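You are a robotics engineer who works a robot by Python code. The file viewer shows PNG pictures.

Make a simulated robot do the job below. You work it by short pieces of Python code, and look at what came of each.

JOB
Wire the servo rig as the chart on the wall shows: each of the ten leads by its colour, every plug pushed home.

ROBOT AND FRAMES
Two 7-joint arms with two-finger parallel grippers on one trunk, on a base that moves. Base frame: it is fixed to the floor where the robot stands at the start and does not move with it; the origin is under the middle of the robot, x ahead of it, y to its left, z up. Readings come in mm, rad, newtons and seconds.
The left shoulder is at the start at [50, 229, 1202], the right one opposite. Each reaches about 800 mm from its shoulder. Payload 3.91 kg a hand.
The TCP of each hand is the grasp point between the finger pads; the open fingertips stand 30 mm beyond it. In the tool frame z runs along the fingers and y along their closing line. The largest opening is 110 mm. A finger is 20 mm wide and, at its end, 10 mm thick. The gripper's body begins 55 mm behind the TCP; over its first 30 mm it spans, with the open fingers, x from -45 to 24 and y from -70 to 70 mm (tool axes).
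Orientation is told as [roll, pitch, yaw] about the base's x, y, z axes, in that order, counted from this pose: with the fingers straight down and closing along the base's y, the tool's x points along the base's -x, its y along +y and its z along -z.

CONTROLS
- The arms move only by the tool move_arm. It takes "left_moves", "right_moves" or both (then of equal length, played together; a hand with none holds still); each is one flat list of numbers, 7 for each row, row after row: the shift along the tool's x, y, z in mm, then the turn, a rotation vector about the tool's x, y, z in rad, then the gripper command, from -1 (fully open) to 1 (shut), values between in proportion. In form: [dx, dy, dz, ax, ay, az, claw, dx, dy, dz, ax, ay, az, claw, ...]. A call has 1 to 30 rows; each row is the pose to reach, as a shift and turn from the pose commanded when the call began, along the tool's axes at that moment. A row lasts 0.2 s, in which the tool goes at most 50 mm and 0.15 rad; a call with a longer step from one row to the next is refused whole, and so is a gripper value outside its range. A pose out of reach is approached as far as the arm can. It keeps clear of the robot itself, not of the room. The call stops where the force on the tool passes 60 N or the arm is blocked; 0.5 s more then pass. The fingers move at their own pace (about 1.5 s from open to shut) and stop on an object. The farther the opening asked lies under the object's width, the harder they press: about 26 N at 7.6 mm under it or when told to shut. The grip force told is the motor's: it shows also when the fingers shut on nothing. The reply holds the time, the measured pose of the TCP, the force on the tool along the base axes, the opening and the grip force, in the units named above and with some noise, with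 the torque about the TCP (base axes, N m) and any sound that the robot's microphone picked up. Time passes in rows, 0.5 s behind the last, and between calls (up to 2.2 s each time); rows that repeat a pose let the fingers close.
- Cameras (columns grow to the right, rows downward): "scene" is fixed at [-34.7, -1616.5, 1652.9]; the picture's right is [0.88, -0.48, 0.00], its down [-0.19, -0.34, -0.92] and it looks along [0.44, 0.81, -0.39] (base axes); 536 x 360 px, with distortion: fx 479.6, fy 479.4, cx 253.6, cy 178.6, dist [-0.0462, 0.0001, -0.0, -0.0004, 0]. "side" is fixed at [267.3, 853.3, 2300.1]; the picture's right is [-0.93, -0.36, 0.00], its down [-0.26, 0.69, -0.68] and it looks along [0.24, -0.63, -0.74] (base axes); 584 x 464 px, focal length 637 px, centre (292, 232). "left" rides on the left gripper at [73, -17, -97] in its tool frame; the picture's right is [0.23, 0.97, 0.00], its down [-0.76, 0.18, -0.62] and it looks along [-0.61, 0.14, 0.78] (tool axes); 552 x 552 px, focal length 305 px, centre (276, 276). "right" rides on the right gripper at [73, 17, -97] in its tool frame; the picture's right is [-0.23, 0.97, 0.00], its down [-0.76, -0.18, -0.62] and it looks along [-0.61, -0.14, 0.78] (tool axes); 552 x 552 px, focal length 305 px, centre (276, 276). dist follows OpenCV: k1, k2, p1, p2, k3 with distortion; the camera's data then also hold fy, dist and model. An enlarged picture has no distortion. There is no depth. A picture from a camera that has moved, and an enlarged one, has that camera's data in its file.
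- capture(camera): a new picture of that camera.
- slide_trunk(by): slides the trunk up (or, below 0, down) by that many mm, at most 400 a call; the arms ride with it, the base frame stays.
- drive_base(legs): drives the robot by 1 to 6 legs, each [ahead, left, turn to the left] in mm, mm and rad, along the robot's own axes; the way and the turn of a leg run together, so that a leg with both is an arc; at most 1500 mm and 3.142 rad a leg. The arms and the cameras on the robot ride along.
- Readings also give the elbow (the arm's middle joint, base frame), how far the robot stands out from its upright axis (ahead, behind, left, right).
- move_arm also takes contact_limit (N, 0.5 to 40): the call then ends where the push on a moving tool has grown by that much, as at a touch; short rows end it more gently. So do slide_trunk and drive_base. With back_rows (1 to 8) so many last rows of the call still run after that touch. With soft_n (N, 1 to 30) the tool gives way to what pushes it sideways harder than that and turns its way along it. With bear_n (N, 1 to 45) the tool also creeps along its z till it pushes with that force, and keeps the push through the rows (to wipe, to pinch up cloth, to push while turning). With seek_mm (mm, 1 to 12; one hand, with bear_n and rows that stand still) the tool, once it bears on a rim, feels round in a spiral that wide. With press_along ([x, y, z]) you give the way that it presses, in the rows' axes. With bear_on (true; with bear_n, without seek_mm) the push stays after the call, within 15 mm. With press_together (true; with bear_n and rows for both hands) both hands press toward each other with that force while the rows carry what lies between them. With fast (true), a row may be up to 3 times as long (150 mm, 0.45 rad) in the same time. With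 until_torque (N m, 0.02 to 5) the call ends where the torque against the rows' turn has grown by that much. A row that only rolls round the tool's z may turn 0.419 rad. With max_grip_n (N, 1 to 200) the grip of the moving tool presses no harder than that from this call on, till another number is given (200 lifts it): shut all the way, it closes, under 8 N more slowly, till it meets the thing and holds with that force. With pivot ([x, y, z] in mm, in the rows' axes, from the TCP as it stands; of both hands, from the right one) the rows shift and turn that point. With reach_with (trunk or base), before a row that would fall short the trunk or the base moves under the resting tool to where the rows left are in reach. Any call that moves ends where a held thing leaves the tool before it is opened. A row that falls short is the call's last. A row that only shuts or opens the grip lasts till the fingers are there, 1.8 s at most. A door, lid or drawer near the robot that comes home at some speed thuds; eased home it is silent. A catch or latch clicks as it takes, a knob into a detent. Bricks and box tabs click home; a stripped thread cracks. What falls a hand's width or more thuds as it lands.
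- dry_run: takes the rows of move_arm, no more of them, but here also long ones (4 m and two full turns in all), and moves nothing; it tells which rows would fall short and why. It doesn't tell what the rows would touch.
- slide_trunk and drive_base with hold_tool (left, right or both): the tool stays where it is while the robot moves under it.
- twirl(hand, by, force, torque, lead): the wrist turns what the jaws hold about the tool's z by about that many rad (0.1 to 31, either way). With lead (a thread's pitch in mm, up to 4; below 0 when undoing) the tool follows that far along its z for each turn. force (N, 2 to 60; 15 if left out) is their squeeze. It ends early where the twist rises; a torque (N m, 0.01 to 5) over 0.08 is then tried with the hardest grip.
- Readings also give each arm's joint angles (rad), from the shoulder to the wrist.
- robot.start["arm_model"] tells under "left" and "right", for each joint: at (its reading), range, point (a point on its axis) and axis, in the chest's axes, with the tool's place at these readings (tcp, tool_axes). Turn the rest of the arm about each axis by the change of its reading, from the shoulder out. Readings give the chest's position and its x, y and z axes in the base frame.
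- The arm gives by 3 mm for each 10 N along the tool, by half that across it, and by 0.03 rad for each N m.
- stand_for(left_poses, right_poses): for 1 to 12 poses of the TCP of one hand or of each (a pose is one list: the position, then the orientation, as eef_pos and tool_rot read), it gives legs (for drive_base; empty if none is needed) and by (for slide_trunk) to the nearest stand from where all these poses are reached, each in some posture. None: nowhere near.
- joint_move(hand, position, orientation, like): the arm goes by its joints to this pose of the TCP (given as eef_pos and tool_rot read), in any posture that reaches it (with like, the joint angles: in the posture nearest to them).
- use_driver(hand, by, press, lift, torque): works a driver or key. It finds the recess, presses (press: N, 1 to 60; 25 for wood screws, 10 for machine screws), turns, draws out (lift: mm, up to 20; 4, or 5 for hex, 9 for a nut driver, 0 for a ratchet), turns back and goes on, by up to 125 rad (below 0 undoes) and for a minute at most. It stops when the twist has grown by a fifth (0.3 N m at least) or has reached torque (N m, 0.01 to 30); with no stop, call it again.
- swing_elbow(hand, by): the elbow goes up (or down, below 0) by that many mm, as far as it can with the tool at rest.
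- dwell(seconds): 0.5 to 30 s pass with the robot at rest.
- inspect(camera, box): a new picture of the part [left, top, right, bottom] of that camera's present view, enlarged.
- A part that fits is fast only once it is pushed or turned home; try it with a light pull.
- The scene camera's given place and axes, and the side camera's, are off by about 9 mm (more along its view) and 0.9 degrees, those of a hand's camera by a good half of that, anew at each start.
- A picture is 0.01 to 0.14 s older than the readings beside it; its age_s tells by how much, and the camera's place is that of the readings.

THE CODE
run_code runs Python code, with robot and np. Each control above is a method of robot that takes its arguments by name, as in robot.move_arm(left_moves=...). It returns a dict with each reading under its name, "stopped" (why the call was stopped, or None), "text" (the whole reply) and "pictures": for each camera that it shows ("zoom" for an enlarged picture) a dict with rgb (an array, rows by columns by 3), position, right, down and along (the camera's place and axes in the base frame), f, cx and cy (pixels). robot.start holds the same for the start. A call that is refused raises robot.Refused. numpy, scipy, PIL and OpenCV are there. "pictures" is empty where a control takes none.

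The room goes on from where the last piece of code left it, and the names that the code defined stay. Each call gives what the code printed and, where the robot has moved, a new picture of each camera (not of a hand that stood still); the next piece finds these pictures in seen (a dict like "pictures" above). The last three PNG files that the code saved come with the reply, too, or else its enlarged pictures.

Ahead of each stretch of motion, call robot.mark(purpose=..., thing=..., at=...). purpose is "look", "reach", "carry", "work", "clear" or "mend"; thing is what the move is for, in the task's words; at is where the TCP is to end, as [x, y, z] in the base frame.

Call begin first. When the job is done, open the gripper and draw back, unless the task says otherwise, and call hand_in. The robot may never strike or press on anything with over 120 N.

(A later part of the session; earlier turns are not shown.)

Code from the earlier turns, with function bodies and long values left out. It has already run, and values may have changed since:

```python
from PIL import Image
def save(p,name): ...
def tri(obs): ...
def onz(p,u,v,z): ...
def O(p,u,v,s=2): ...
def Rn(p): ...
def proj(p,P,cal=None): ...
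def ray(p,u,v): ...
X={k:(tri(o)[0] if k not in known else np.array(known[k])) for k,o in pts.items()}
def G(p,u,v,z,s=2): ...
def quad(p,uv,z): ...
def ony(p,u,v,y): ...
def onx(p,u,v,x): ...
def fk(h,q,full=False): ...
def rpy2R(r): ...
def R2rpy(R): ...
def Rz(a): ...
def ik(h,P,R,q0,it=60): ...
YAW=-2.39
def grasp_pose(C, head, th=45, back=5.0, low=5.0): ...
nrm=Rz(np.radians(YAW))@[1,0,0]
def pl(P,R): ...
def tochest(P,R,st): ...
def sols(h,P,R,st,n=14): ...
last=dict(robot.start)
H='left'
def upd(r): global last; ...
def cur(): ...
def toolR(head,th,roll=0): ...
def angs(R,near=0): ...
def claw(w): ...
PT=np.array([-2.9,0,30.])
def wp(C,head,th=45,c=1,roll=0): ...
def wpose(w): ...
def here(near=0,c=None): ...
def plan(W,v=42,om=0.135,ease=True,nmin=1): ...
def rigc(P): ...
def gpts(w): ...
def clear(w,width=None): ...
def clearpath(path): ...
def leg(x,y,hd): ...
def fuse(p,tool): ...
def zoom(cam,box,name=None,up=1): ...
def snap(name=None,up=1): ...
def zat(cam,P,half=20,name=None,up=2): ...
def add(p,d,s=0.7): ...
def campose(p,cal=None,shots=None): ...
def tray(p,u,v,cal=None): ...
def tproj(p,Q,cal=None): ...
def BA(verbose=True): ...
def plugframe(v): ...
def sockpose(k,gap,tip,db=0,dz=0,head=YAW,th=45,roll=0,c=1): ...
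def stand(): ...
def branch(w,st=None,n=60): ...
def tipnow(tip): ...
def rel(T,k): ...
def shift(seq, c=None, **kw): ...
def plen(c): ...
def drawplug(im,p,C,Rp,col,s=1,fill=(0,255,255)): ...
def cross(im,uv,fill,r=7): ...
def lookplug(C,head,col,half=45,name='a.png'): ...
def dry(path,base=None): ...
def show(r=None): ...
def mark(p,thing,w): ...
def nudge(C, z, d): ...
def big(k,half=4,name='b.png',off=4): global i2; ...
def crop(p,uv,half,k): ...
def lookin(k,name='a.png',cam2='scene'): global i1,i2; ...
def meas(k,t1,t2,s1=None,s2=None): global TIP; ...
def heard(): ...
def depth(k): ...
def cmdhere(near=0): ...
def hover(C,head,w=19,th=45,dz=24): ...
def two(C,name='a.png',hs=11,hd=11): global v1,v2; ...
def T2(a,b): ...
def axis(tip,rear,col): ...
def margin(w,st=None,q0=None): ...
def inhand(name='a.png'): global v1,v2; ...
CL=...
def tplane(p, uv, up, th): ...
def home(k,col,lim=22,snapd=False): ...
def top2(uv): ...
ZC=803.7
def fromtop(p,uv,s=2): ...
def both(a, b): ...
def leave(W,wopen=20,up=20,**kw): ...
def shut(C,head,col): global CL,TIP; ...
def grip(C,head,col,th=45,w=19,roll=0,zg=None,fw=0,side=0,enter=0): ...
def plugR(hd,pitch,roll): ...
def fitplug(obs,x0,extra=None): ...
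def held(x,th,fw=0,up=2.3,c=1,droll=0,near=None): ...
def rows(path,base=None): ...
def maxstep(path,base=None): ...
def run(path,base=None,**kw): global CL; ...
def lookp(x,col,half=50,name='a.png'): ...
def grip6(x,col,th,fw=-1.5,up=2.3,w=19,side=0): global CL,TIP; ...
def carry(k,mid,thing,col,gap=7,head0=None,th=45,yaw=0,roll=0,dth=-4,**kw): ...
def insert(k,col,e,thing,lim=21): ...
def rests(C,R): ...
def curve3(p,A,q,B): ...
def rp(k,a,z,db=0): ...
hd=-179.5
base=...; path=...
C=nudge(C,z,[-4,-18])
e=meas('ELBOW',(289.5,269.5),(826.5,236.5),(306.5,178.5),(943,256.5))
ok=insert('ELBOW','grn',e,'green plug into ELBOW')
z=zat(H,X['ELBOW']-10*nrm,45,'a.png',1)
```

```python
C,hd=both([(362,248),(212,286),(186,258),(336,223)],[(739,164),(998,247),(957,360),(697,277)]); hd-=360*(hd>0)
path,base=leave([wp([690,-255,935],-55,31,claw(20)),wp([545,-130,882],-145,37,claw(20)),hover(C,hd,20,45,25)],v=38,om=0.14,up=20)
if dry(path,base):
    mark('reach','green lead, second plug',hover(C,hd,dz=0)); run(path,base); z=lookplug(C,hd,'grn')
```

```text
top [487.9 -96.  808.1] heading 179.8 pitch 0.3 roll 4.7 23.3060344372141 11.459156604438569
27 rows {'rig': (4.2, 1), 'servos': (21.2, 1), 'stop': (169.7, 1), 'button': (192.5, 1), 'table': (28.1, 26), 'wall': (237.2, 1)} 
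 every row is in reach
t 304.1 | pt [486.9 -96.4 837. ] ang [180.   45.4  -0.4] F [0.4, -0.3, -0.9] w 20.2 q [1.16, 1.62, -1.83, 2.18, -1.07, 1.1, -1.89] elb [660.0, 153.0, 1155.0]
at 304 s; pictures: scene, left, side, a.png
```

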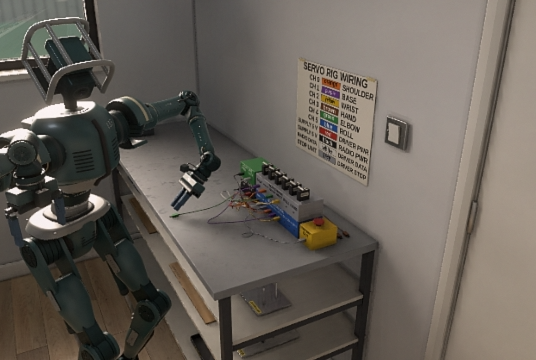

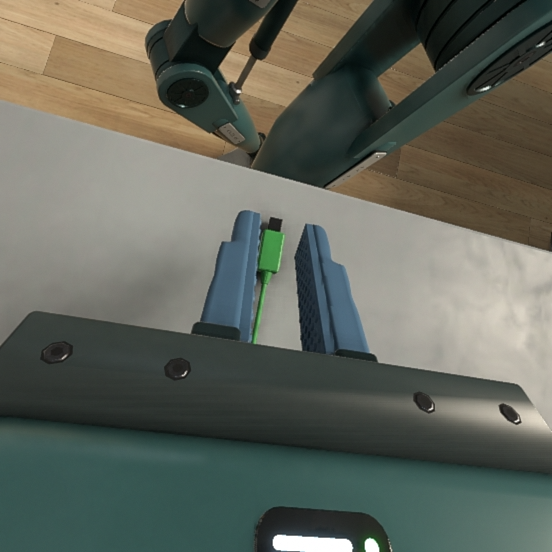

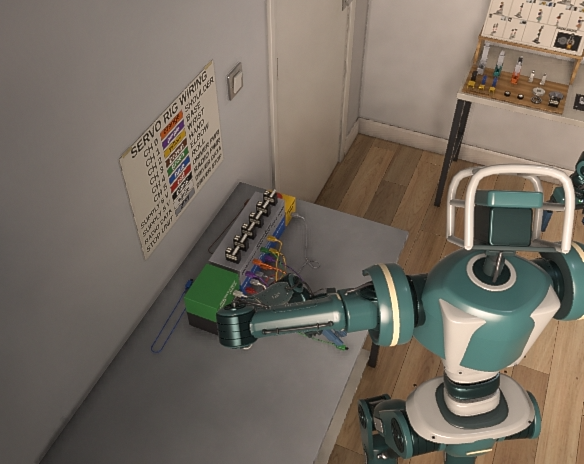

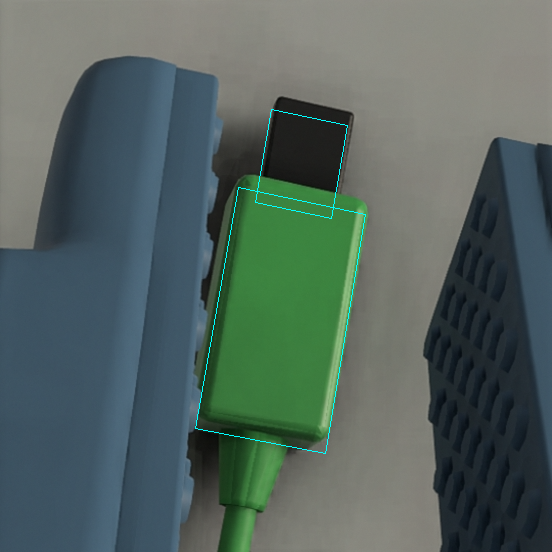

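```python
C=nudge(C,z,[3,-13]); hd=-180.3
if grip(C,hd,'grn',w=None,fw=-0.7):
    carry('CH4',[wp([560,-200,880],-138,36),wp([670,-360,885],-55,33)],'green lead to CH 4','grn',head0=hd,gap=8,om=0.14,v=36)
```

```text
t 306.1 | pt [487.8 -95.8 804.8] ang [179.5  44.7  -0.2] F [0.6, -0.2, 1.0] w 20.2 q [1.1, 1.56, -1.86, 2.12, -1.09, 1.03, -1.94] elb [666.0, 137.0, 1147.0]
  > stopped in row 6 (left hand): the force on the tool changed by as much as was asked; the commanded pose now li
at 306 s; pictures: scene, left, side
```

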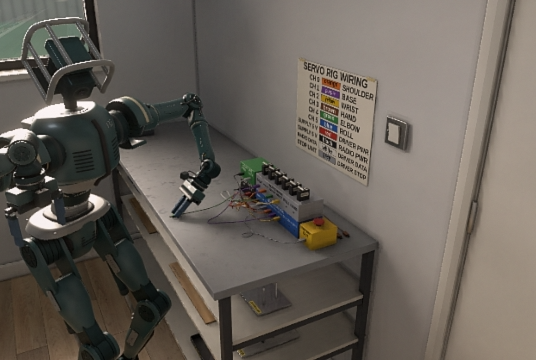

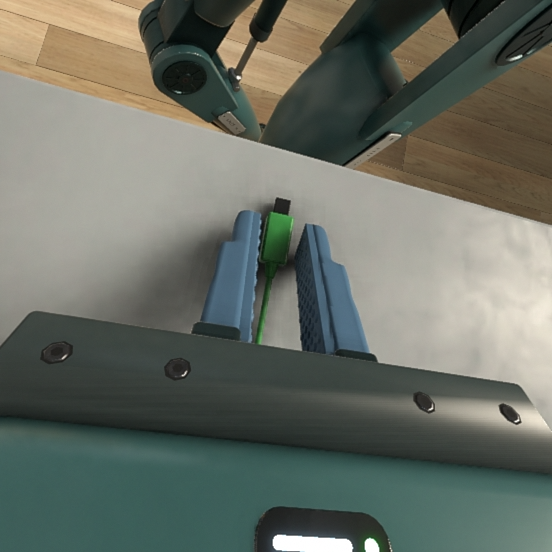

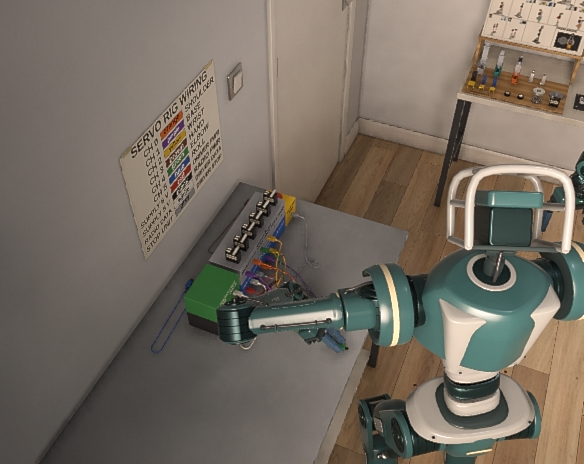

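```python
if shut(C,hd,'grn'):
    carry('CH4',[wp([560,-200,880],-138,36),wp([670,-360,885],-55,33)],'green lead to CH 4','grn',head0=hd,gap=8,om=0.14,v=36)
```

```text
t 306.6 | pt [487.8 -95.8 804.8] ang [179.5  44.7  -0.2] F [0.1, 0.1, 0.3] w 11.9 q [1.1, 1.56, -1.86, 2.12, -1.09, 1.03, -1.94] elb [666.0, 137.0, 1147.0]
tip from PT [22.5 -0.2 -1.8]
26 rows {'rig': (21.0, 25), 'servos': (38.0, 25), 'stop': (52.0, 25), 'button': (84.5, 25), 'table': (14.9, 0), 'wall': (254.0, 25)} 
 every row is in reach
t 312.3 | pt [ 768.9 -403.2  825.3] ang [-2.1 45.  -0.1] F [0.4, -0.2, 0.2] w 12.0 q [1.19, 0.69, -1.56, 1.43, -2.6, 1.53, 1.9] elb [663.0, -111.0, 1065.0]
tip rel socket [-5.4  1.2  1.3]
tip px [271.7 248.4] [857.8 241.1] socket px [297.2 185. ] [946.5 247.2]
at 312 s; pictures: scene, left, side, a.png
```

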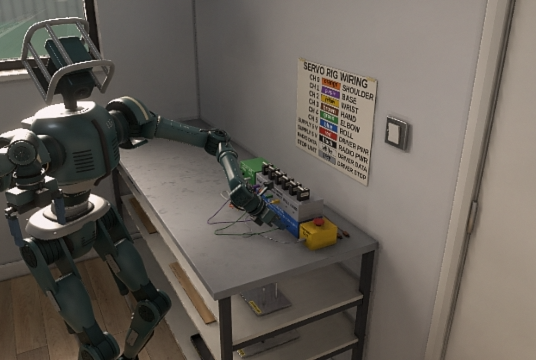

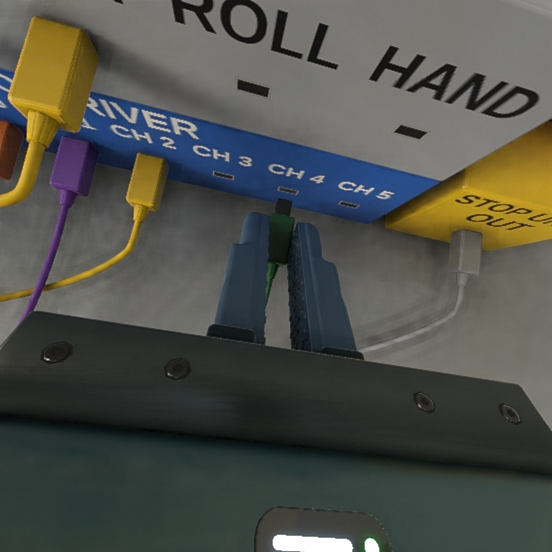

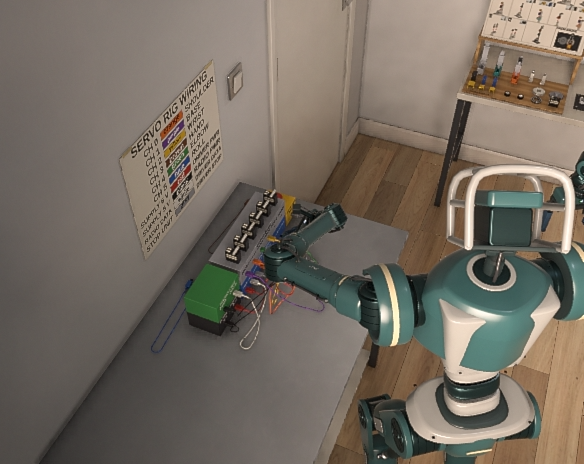

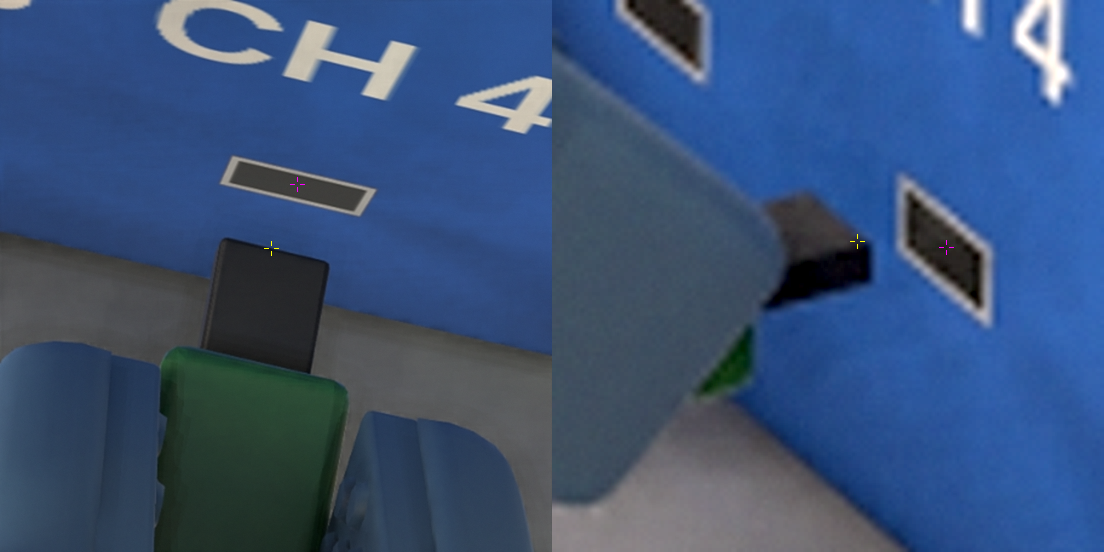

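```python
e=meas('CH4',(274.5,254),(839.5,235.5),(298,186),(945,250))
ok=insert('CH4','grn',e,'green plug into CH 4'); print(ok)
z=zat(H,X['CH4']-10*nrm,45,'a.png',1); zs=zoom('scene',[180,180,310,260],'b.png',2); kb=zoom('side',[140,265,230,365],'c.png',2)
```

```text
offset [-6.3  1.2  2.2] [0.3, 0.3] [0.1, 0.1] socket dev [-0.1 -0.1 -0.1] tip from PT [21.6 -0.2 -0.9] was [22.5 -0.2 -1.8]
t 313.1 | pt [ 770.1 -404.3  822.7] ang [-2.2 45.  -0.1] F [-0.3, -1.0, 0.9] w 12.0 q [1.19, 0.69, -1.56, 1.41, -2.6, 1.52, 1.9] elb [664.0, -114.0, 1066.0]
at mouth [-4.  -0.4 -0.8]
t 315.2 | pt [ 779.8 -404.7  823.6] ang [-1.9 45.   0.2] F [-0.5, 0.6, 1.7] w 11.9 q [1.19, 0.68, -1.55, 1.38, -2.6, 1.5, 1.88] elb [663.0, -114.0, 1066.0]
  > stopped in row 8 (left hand): the force on the tool changed by as much as was asked; the commanded pose now li
depth [ 4.6 -0.5 -0. ]
t 317.6 | pt [ 783.3 -405.   823.8] ang [-2.5 44.2 -0.2] F [-2.5, 0.4, 3.3] w 11.9 q [1.19, 0.7, -1.54, 1.38, -2.59, 1.48, 1.86] elb [668.0, -114.0, 1067.0]
  > heard: snap
  > stopped in row 10 (left hand): the force on the tool changed by as much as was asked; the commanded pose now l
depth [ 9.1 -0.7  0.5] snap True
t 318.1 | pt [ 783.2 -405.   823.6] ang [-2.1 45.  -0.7] F [2.7, -3.1, 4.1] w 11.9 q [1.18, 0.7, -1.54, 1.38, -2.61, 1.48, 1.88] elb [664.0, -112.0, 1066.0]
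pull 2.2 N [ 8.9 -0.5  0.4]
True
at 318 s; pictures: scene, left, side, a.png, b.png, c.png
```

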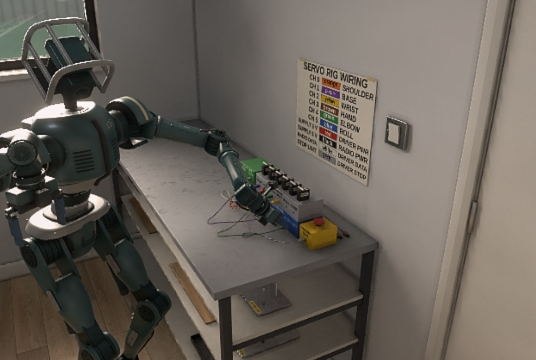

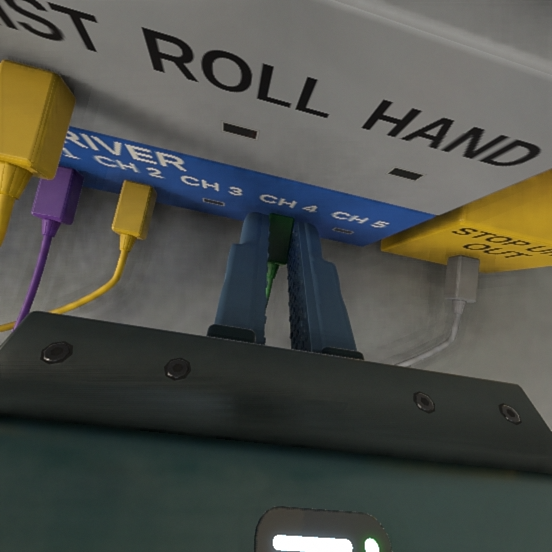

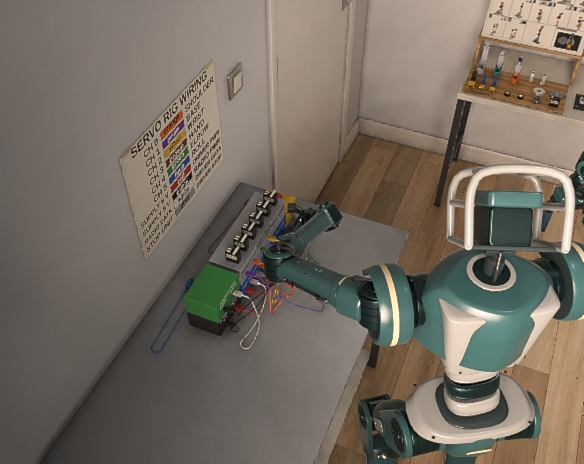

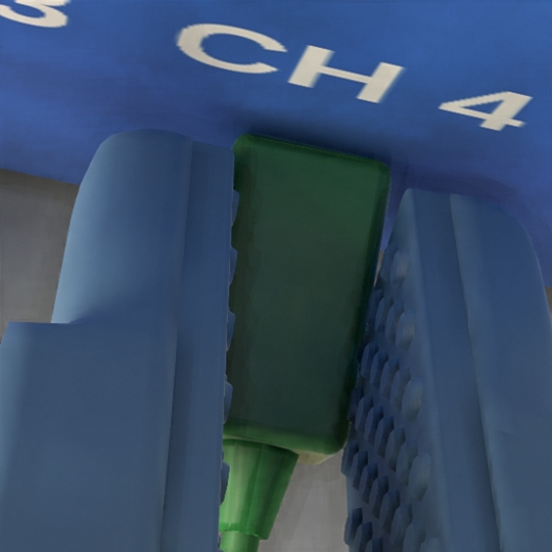

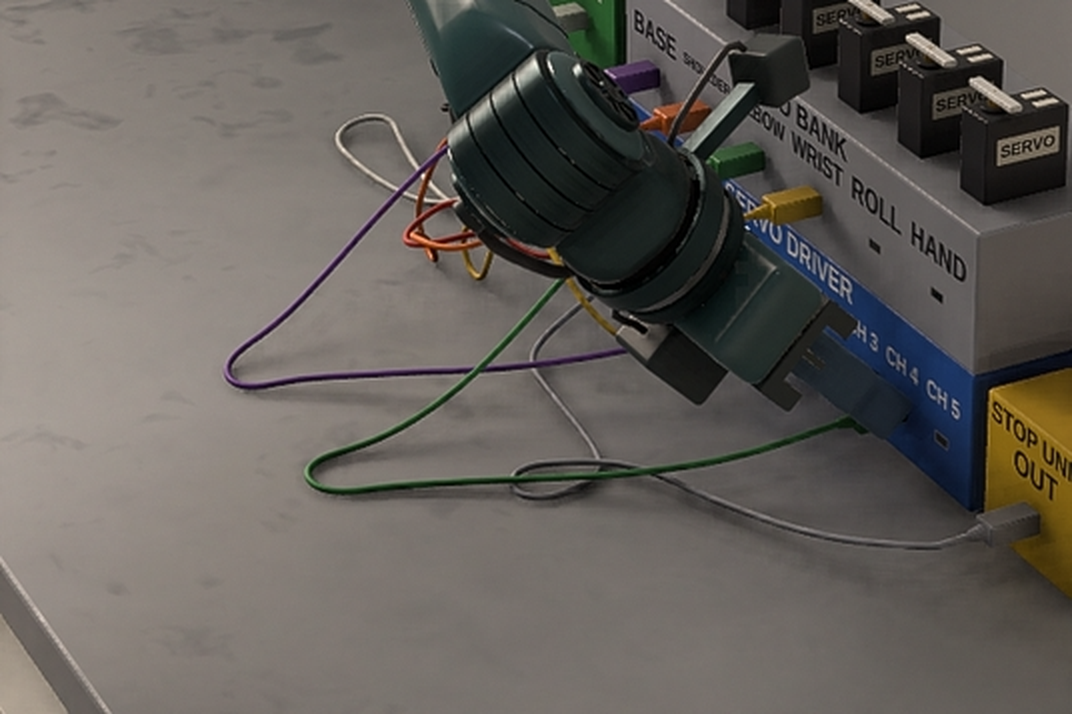

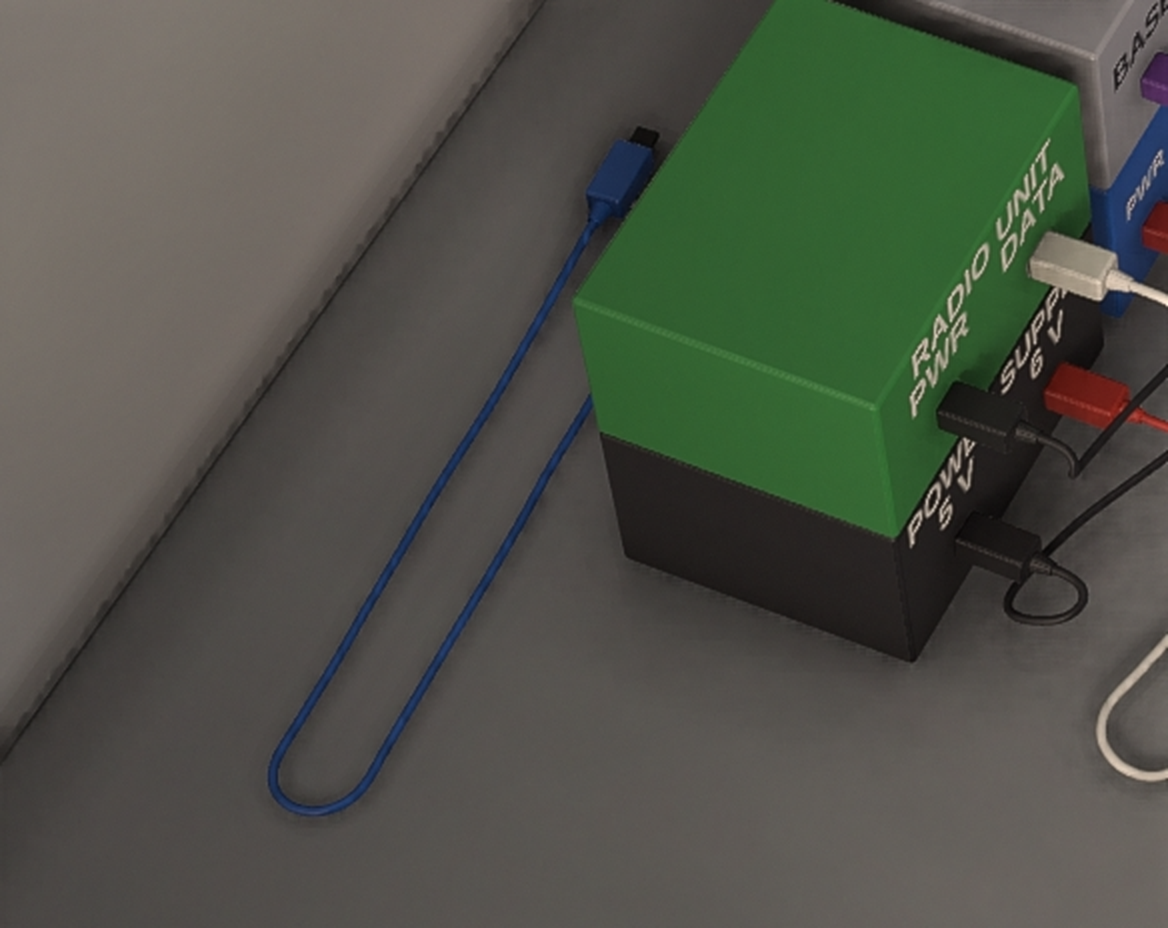

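```python
ZK=799.8
ap=G(kb,316,812,ZK); l1=G(kb,272,775,ZK); l2=G(kb,372,775,ZK); pb=G(kb,620,178,ZC); o1=G(kb,430,500,ZK); o2=G(kb,530,500,ZK)
print(ap,l1,l2,pb,o1,o2,np.degrees(np.arctan2(*(o2-l2)[1::-1])))
U=np.array([G(kb,u,v,ZK) for u,v in[(280,752),(272,777),(284,802),(316,812),(348,802),(372,775)]]); print(U)
A_=np.c_[2*U[1:,:2],np.ones(5)]; s_=np.linalg.lstsq(A_,(U[1:,:2]**2).sum(1),rcond=None)[0]; cen=s_[:2]; rad=np.sqrt(s_[2]+cen@cen); print(cen,rad)
AP=np.array([cen[0],cen[1]+rad,ZK]); print(AP)
wh=wp([AP[0]+2,AP[1],828],2,13,claw(18))
path,base=leave([wp([705,-310,945],-5,35,claw(18)),wp([770,-30,990],-8,22,claw(18)),wp([915,98,925],0,15,claw(18)),wh],v=42,om=0.14,up=20)
if dry(path,base):
    mark('reach','blue lead, by its loop',wp([AP[0]+2,AP[1],802],2,13)); run(path,base); z=zat(H,AP,70); im=Image.fromarray(z['rgb']); cross(im,proj(z,AP),(255,255,0)); im.save('a.png'); print(proj(z,AP))
```

```text
[954.5  99.2 799.8] [972.9  92.6 799.8] [945.3  82.1 799.8] [ 978.1 -142.2  803.7] [976.7 -11.6 799.8] [947.9 -22.5 799.8] -88.53455000978354
[[974.7  84.7 799.8]
 [972.6  93.2 799.8]
 [965.   99.5 799.8]
 [954.5  99.2 799.8]
 [947.3  92.8 799.8]
 [945.3  82.1 799.8]]
[960.   85.2] 14.988279025031611
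[960.  100.2 799.8]
23 rows {'rig': (3.3, 1), 'servos': (20.3, 1), 'stop': (43.1, 1), 'button': (72.0, 1), 'table': (19.8, 1), 'wall': (17.3, 22)} 
 every row is in reach
t 323.3 | pt [959.7 101.2 833.5] ang [ 1.6 12.9  0.7] F [1.3, -0.1, 0.3] w 18.1 q [1.37, 1.71, -1.85, 1.08, -1.42, 0.96, 0.44] elb [648.0, 173.0, 1164.0]
[277.3 278.5]
at 323 s; pictures: scene, left, side, a.png
```

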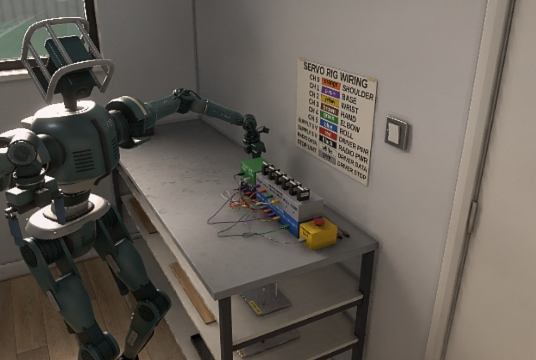

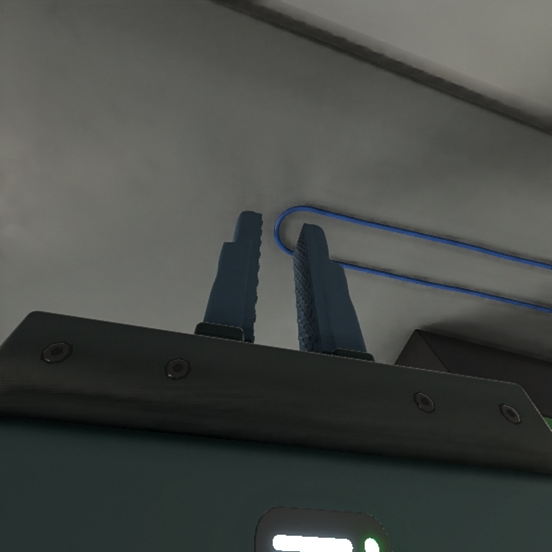

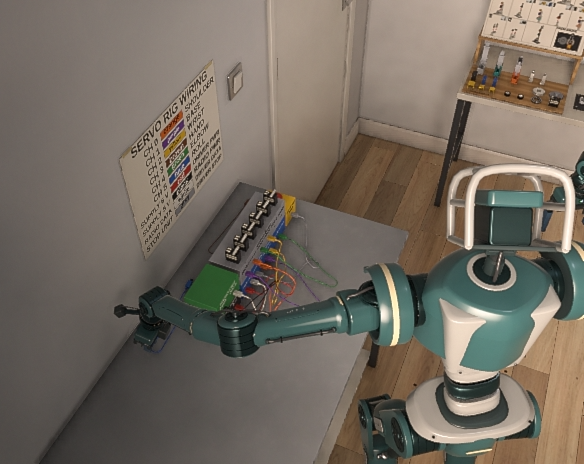

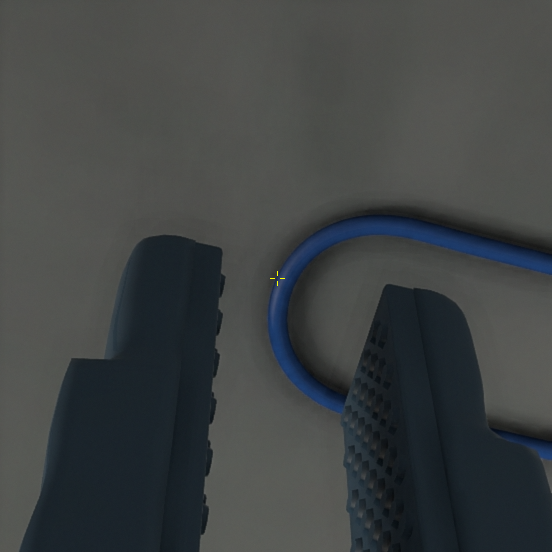

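```python
print(here(0))
z=zat(H,AP,60); im=Image.fromarray(z['rgb']); cross(im,proj(z,AP),(255,255,0)); im.save('a.png')
print(proj(z,AP))
p=robot.capture(camera='side')['pictures']; Image.fromarray(list(p.values())[0]['rgb']).resize((1168,928),Image.LANCZOS).save('b.png')
p=snap(); Image.fromarray(p['rgb']).resize((1104,1104),Image.LANCZOS).save('c.png')
```

```text
[959.7 101.2 833.5   1.6  12.9   0.7   0.7]
[277.5 278.9]
at 323 s; pictures: a.png, b.png, c.png
```

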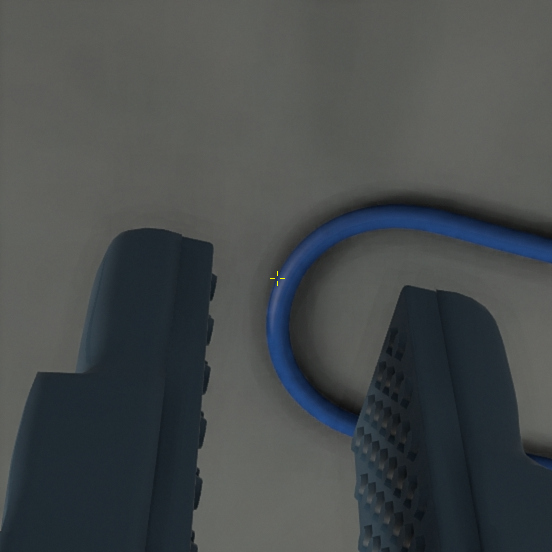

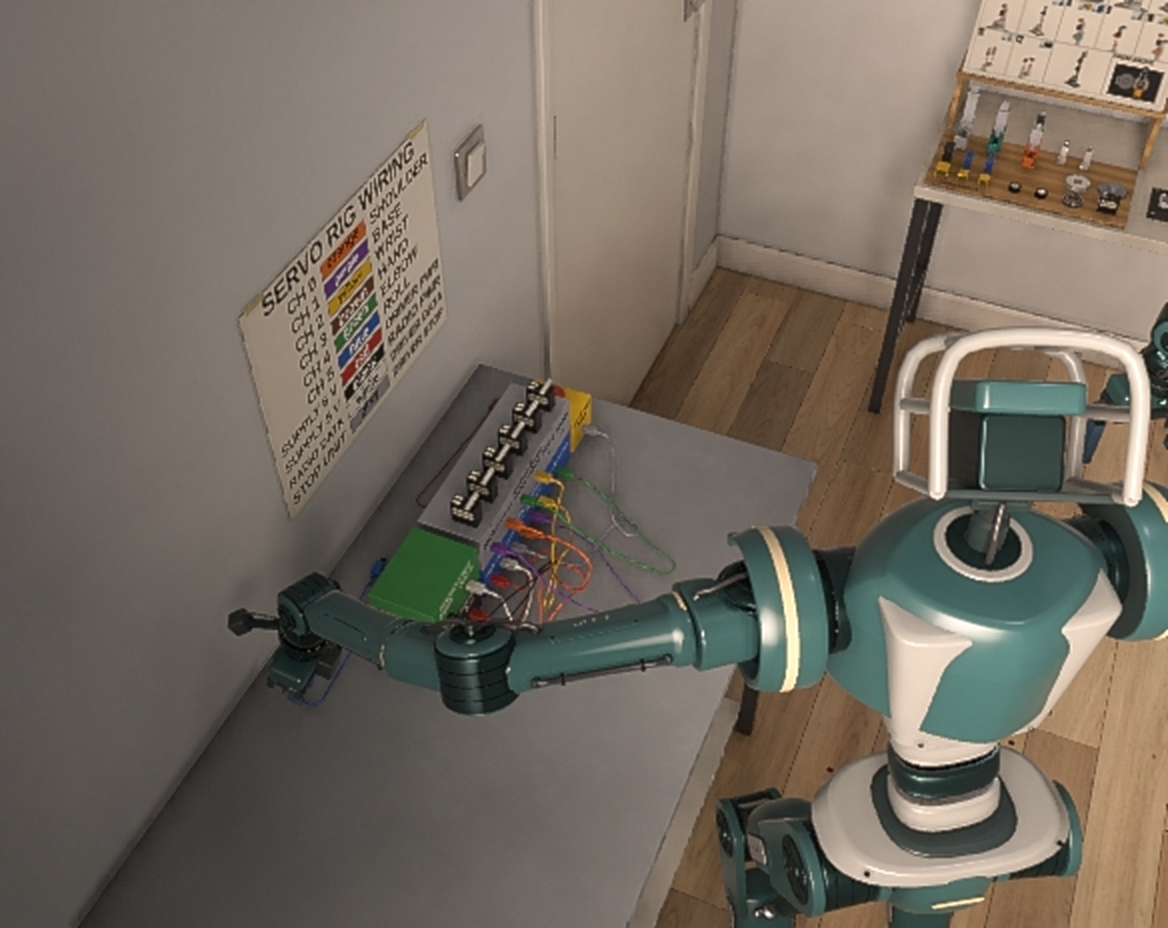

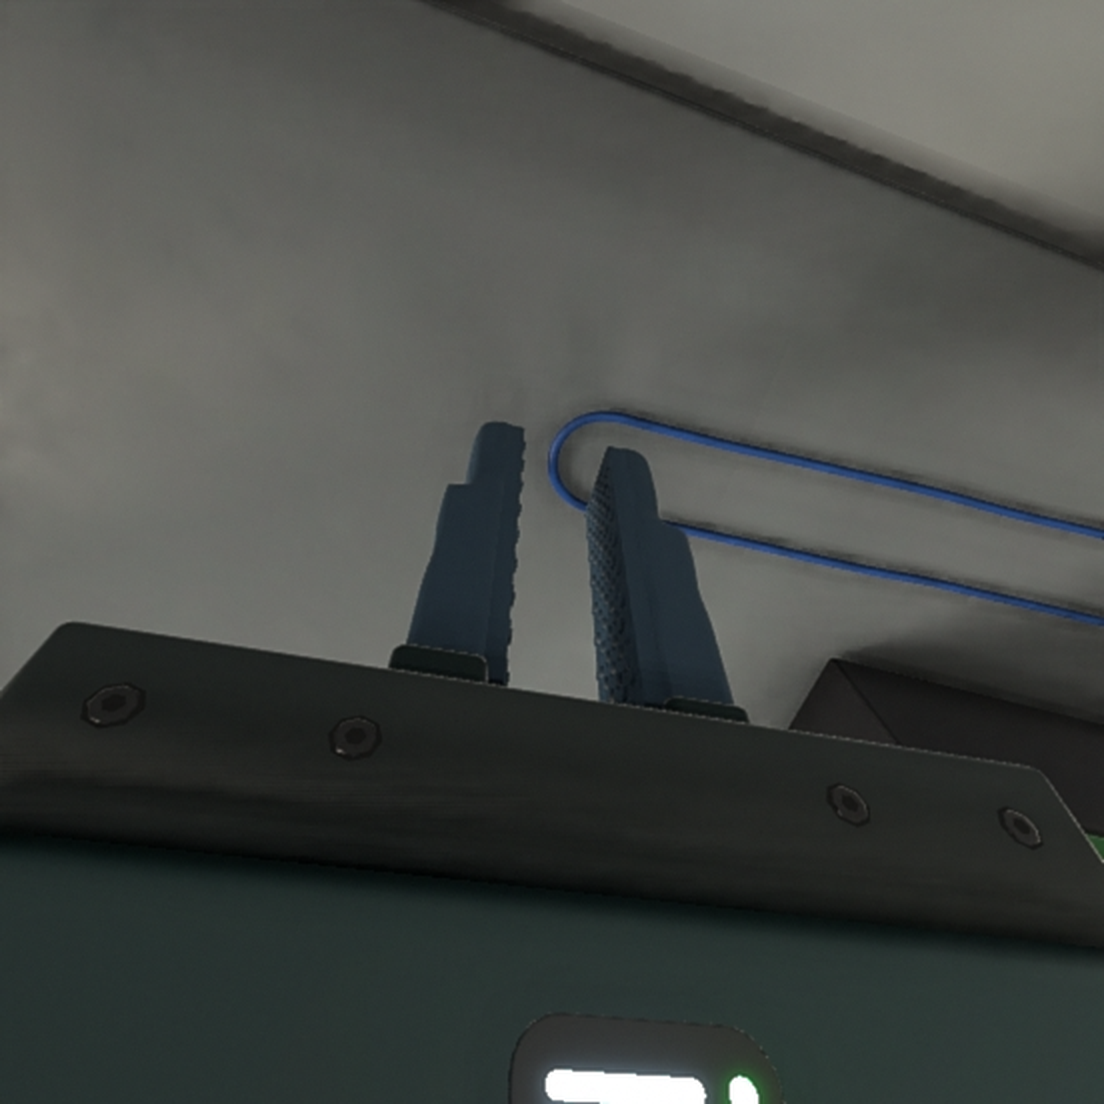

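```python
pts=[(545,249),(470,230),(400,216),(350,222),(310,247),(286,285),(277,325),(285,370),(312,405),(350,423),(545,462)]
A=np.array([G(z,u,v,800.0,1) for u,v in pts]); print(A.round(1))
w=here(0); print(PT)
g=gpts(18); P,R=wpose(w); Q=P+g[:,:3]@R.T
low=Q[Q[:,2]-g[:,3]<Q[:,2].min()+8]; print(len(low), low.min(0), low.max(0))
print(clear(w))
```

```text
[[972.1  68.2 800. ]
 [972.1  78.3 800. ]
 [971.6  87.4 800. ]
 [969.3  93.3 800. ]
 [965.1  97.3 800. ]
 [959.6  99.  800. ]
 [954.2  98.8 800. ]
 [948.5  96.2 800. ]
 [944.6  91.4 800. ]
 [943.3  85.8 800. ]
 [944.2  58.3 800. ]]
[-2.9  0.  30. ]
8 [952.2  82.  831.7] [972.8 120.5 836.6]
{'rig': np.float64(58.29729435662258), 'servos': np.float64(210.5471579225133), 'stop': np.float64(519.5898692895379), 'button': np.float64(541.4889941513168), 'table': np.float64(33.18383251921239), 'wall': np.float64(19.30477754439562)}
at 323 s; pictures: none, as the robot has not moved
```

```python
w0=here(0); w1=wp([959.7,99.2,800.3],2,13,CL); wm=w1.copy(); wm[2]=812
mark('reach','blue lead',w1)
wa=w1.copy(); wa[2]=806
path=np.vstack([plan([w0,wm,wa],v=6,ease=False),plan([wa,w1],v=1.2,ease=False)])
r=run(path,contact_limit=2.5); print(here(0))
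z=zat(H,np.array([957.7,99,800]),70,'a.png',1)
```

```text
t 326.1 | pt [961.9  97.7 801.2] ang [ 2.2 13.2  0. ] F [-1.2, -0.8, 0.0] w 18.1 q [1.31, 1.65, -1.94, 1.02, -1.3, 0.85, 0.41] elb [657.0, 160.0, 1157.0]
  > stopped in row 10 (left hand): the force on the tool changed by as much as was asked; the commanded pose now l
[961.9  97.7 801.2   2.2  13.2   0.    0.7]
at 326 s; pictures: scene, left, side, a.png
```

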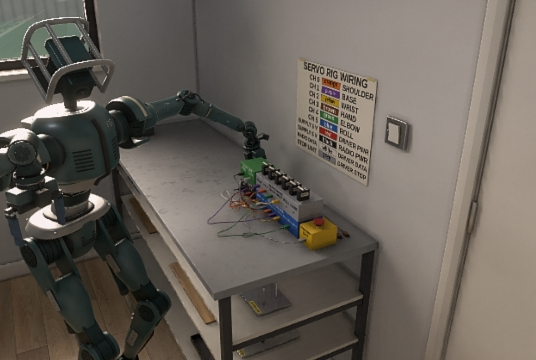

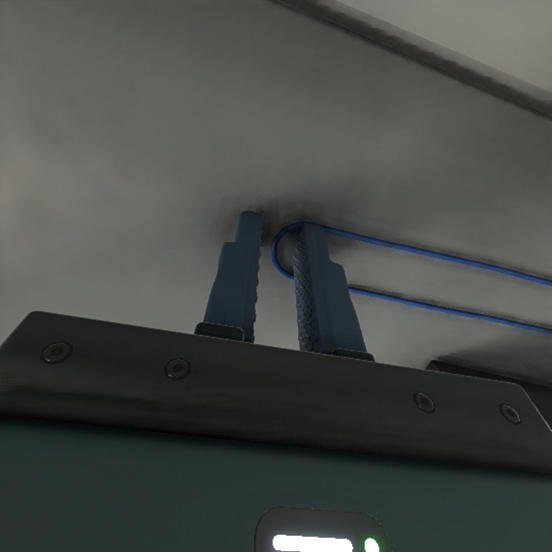

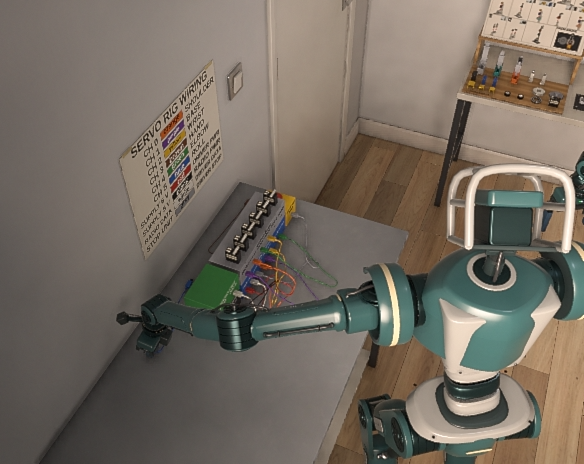

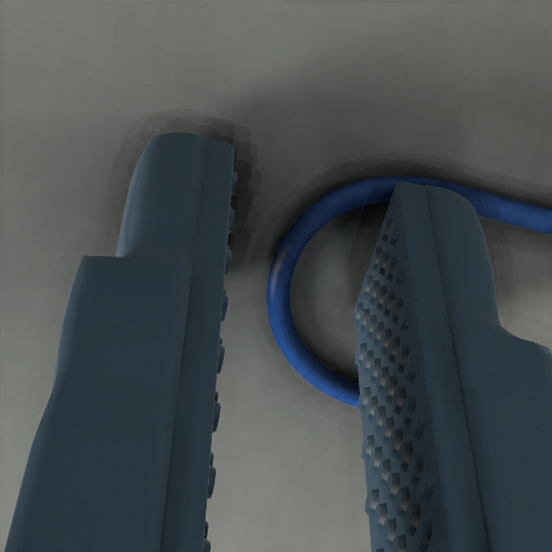

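```python
print(last['text'][:700] if 'text' in last else '')
r=upd(robot.move_arm(left_moves=[0,0,0,0,0,0,1])); CL=1.; show()
z=zat(H,np.array([957.7,99,800]),70,'a.png',1)
```

```text
time_s: 326.1
left_eef_pos: [957.9, 97.5, 831.1]
left_tool_rot: [0.0, 0.231, -3.103]
left_ft_force: [-1.2, -0.8, 0.0]
left_moment: [-0.03, -0.03, 0.0]
left_gripper_width: 18.1
left_grip_force: 0.0
left_joint angles: [1.314, 1.651, -1.939, 1.021, -1.299, 0.846, 0.414]
left_elbow: [656.6, 159.5, 1157.1]
right_eef_pos: [12.0, -496.8, 1095.5]
right_tool_rot: [0.0, 0.001, -1.049]
right_ft_force: [-0.4, 0.2, -0.3]
right_moment: [0.01, 0.02, 0.0]
right_gripper_width: 109.8
right_grip_force: 0.1
right_joint angles: [1.105, 1.473, -0.59, 2.269, -1.257, 1.988, -2.3]
right_elbow: [-250.2, -423.7, 1157.2]
left joints allow a turn about the tool's z of: [3.316, -2.618]
trunk travel left (down, up): [-382
t 326.7 | pt [962.   97.6 801.3] ang [ 2.1 13.  -0.4] F [1.1, 0.5, -0.8] w 1.2 q [1.31, 1.65, -1.94, 1.01, -1.28, 0.85, 0.4] elb [653.0, 161.0, 1156.0]
at 327 s; pictures: scene, left, side, a.png
```

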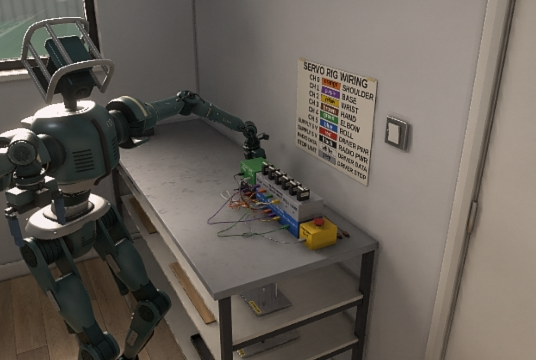

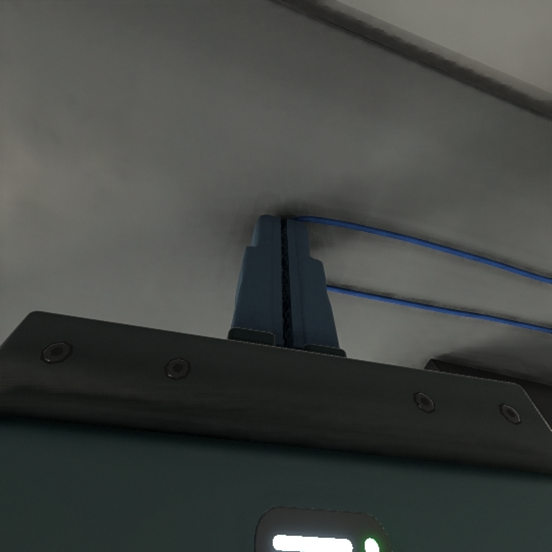

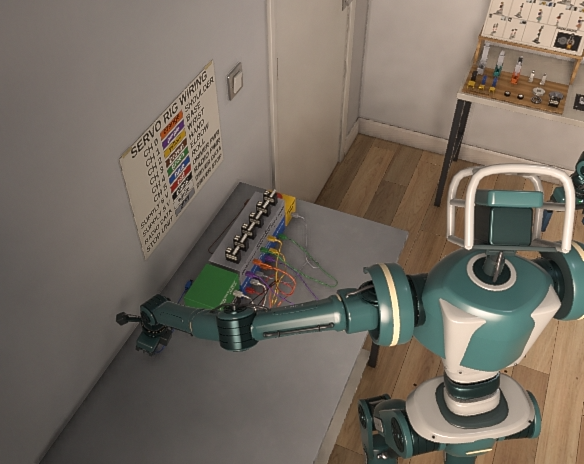

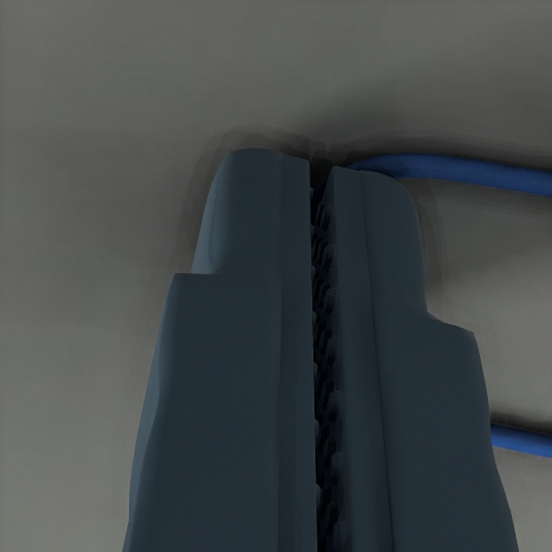

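```python
print(last['left_grip_force'])
w0=here(0)
Wb=[w0,wp([960,96,860],2,13),wp([952,85,1040],0,15),wp([915,80,1125],0,17),wp([760,50,1160],-3,20),wp([620,-130,1165],-5,20),wp([545,-400,1135],-5,16),wp([520,-505,1090],-5,13)]
path=plan(Wb,v=30,om=0.1); dry(path)
print(np.round(path[::3],0))
W2=[Wb[-1],wp([520,-495,1040],-5,13),wp([524,-420,1010],-5,13),wp([532,-320,935],-5,13),wp([538,-272,830],-5,13)]
dry(plan(Wb+W2[1:],v=30))
```

```text
25.5
40 rows {'rig': (55.1, 1), 'servos': (206.0, 0), 'stop': (343.6, 39), 'button': (349.9, 39), 'table': (12.9, 0), 'wall': (17.7, 0)} 
 left hand would fall short: row 26, 27, 28, 29, 30 (row 26: joint 2 at its end (1 is at the shoulder); short by 11.0 mm and 0.0 rad; another posture of the arm reaches the last pose; with reach_with the robot looks for a place from which the rows are in reach)
[[ 962.   97.  813.    2.   13.   -0.    1.]
 [ 959.   94.  895.    2.   13.    0.    1.]
 [ 956.   89.  984.    0.   14.    0.    1.]
 [ 945.   84. 1071.    0.   16.    0.    1.]
 [ 893.   77. 1136.   -0.   18.    0.    1.]
 [ 809.   63. 1155.   -2.   20.    0.    1.]
 [ 728.   31. 1162.   -4.   20.    0.    1.]
 [ 671.  -36. 1164.   -4.   20.    0.    1.]
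 [ 628. -113. 1165.   -5.   20.    0.    1.]
 [ 596. -195. 1163.   -5.   20.    0.    1.]
 [ 573. -280. 1154.   -5.   18.    0.    1.]
 [ 553. -366. 1141.   -5.   17.    0.    1.]
 [ 533. -448. 1119.   -5.   15.    0.    1.]
 [ 520. -505. 1090.   -5.   13.    0.    1.]]
52 rows {'rig': (55.1, 1), 'servos': (206.0, 0), 'stop': (290.8, 45), 'button': (312.9, 43), 'table': (13.1, 0), 'wall': (17.7, 0)} 
 left hand would fall short: row 21, 22, 23, 24, 25, 26 (row 21: joint 2 at its end (1 is at the shoulder); short by 58.0 mm and 0.035 rad; another posture of the arm reaches the last pose; with reach_with the robot looks for a place from which the rows are in reach)
at 327 s; pictures: scene, side
```

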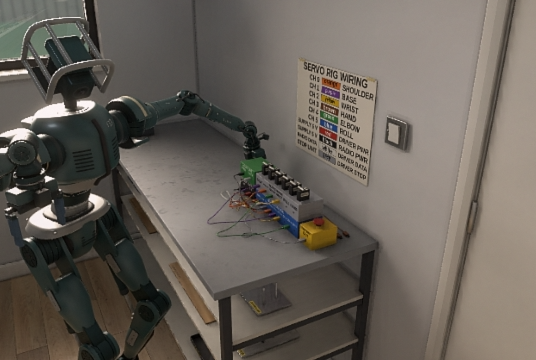

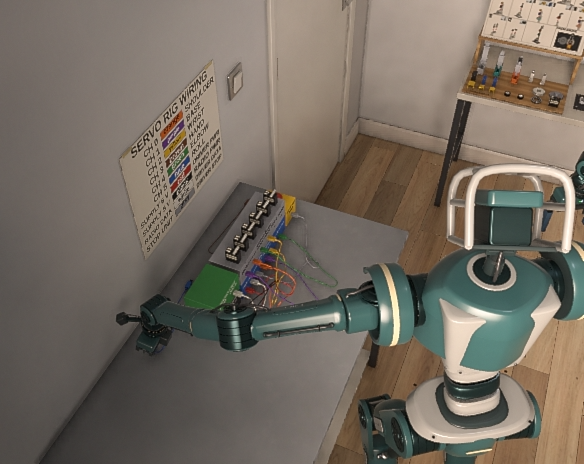

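```python
am=robot.start['arm_model']['left']
try:
    print([ (j['range']) for j in am['joints']])
except Exception as e: print(am)
def tst(W,v=30):
    p=plan(W,v=v); q=p if len(p)<=30 else p[np.round(np.linspace(0,len(p)-1,30)).astype(int)]
    t=robot.dry_run(left_moves=rows(q,None))['text']; return t[:260]
def lay(tip,hd,th,hh=None,L=255):
    d=Rz(np.radians(hd))@[1,0,0]; hh=hd+90 if hh is None else hh; T=np.array([*tip,0.])
    out=[]
    for a,zz in [(-5,1075),(20,1035),(95,1010),(185,935),(235,830)]:
        Q=T-a*d; out.append(wp([Q[0],Q[1],zz],hh,th))
    return out
for tip,hd,th in [((520,-505),-95,25),((520,-505),-95,35),((550,-500),-90,13),((550,-500),-90,25),((550,-500),-90,35),((560,-490),-80,25),((590,-490),-70,25),((600,-490),-60,25),((540,-480),-90,20)]:
    Wl=lay(tip,hd,th); m=wp([(620+tip[0])/2+5,-330,1140],Wl[0][3],th)
    print(tip,hd,th,tst(Wb[:5]+[wp([630,-130,1160],(Wl[0][3]-3)/2,22),m]+Wl))
```

```text
{'at': [1.84516, 0.23963, -1.46974, 1.81951, -1.27008, 1.66225, -1.53397], 'range': [[-1.15192, 2.96706], [-0.40143, 2.56563], [-2.56563, 2.56563], [0.03491, 2.51327], [-2.86234, 2.86234], [-2.00713, 2.00713], [-3.00197, 3.00197]], 'point': [[50.0, 164.6, 0.0], [50.0, 229.0, 0.0], [137.0, 251.1, 24.5], [343.9, 283.2, 84.8], [359.5, 187.5, 99.5], [352.1, -15.5, 118.1], [352.1, -15.5, 63.1]], 'axis': [[0.0, -1.0, 0.0], [-0.2709, 0.0, 0.9626], [-0.9351, -0.2373, -0.2631], [0.2925, -0.098, -0.9512], [0.0364, 0.9952, -0.0913], [0.9993, -0.0365, -0.0003], [0.0003, 0.0, 1.0]], 'slides': [False, False, False, False, False, False, False], 'tcp': [352.0, -15.5, -71.9], 'tool_axes': [[-1.0, -0.0004, 0.0003], [-0.0004, 1.0, 0.0], [-0.0003, 0.0, -1.0]]}
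(520, -505) -95 25 left hand would fall short: row 20, 21, 22, 23, 24, 25, 26, 27, 29, 30 (row 20: joint 2 at its end (1 is at the shoulder); short by 6.0 mm and 0.0 rad; another posture of the arm reaches the last pose; with reach_with the robot looks for a place from which the
(520, -505) -95 35 left hand would fall short: row 20, 21, 22, 23, 24, 25, 26, 27, 28, 29, 30 (row 20: joint 2, 6 at its end (1 is at the shoulder); short by 23.0 mm and 0.0 rad; another posture of the arm reaches the last pose; with reach_with the robot looks for a place from w
(550, -500) -90 13 left hand would fall short: row 21, 22, 23, 24, 25 (row 21: joint 1, 2 at its end (1 is at the shoulder); short by 36.0 mm and 0.0 rad; another posture of the arm reaches the last pose; with reach_with the robot looks for a place from which the rows are in rea
(550, -500) -90 25 left hand would fall short: row 21, 22, 23, 24, 25, 26, 29, 30 (row 21: joint 1, 2 at its end (1 is at the shoulder); short by 56.0 mm and 0.0 rad; another posture of the arm reaches the last pose; with reach_with the robot looks for a place from which the row
(550, -500) -90 35 left hand would fall short: row 20, 21, 22, 23, 24, 25, 26, 27, 28, 29, 30 (row 20: joint 2, 6 at its end (1 is at the shoulder); short by 16.0 mm and 0.0 rad; another posture of the arm reaches the last pose; with reach_with the robot looks for a place from w
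(560, -490) -80 25 left hand would fall short: row 21, 22, 23, 24, 25, 26, 27, 28, 29, 30 (row 21: joint 1, 2, 6 at its end (1 is at the shoulder); short by 58.0 mm and 0.0 rad; another posture of the arm reaches the last pose; with reach_with the robot looks for a place from wh
(590, -490) -70 25 left hand would fall short: row 20, 21, 22, 23, 24, 25, 26, 27, 28, 29, 30 (row 20: joint 2, 6 at its end (1 is at the shoulder); short by 22.0 mm and 0.0 rad; another posture of the arm reaches the last pose; with reach_with the robot looks for a place from w
(600, -490) -60 25 left hand would fall short: row 20, 21, 22, 23, 24, 25, 26, 27, 28, 29, 30 (row 20: joint 2, 6 at its end (1 is at the shoulder); short by 33.0 mm and 0.0 rad; another posture of the arm reaches the last pose; with reach_with the robot looks for a place from w
(540, -480) -90 20 left hand would fall short: row 21, 22, 23, 24, 25, 30 (row 21: joint 2 at its end (1 is at the shoulder); short by 29.0 mm and 0.0 rad; another posture of the arm reaches the last pose; with reach_with the robot looks for a place from which the rows are in re
at 327 s; pictures: scene, side
```

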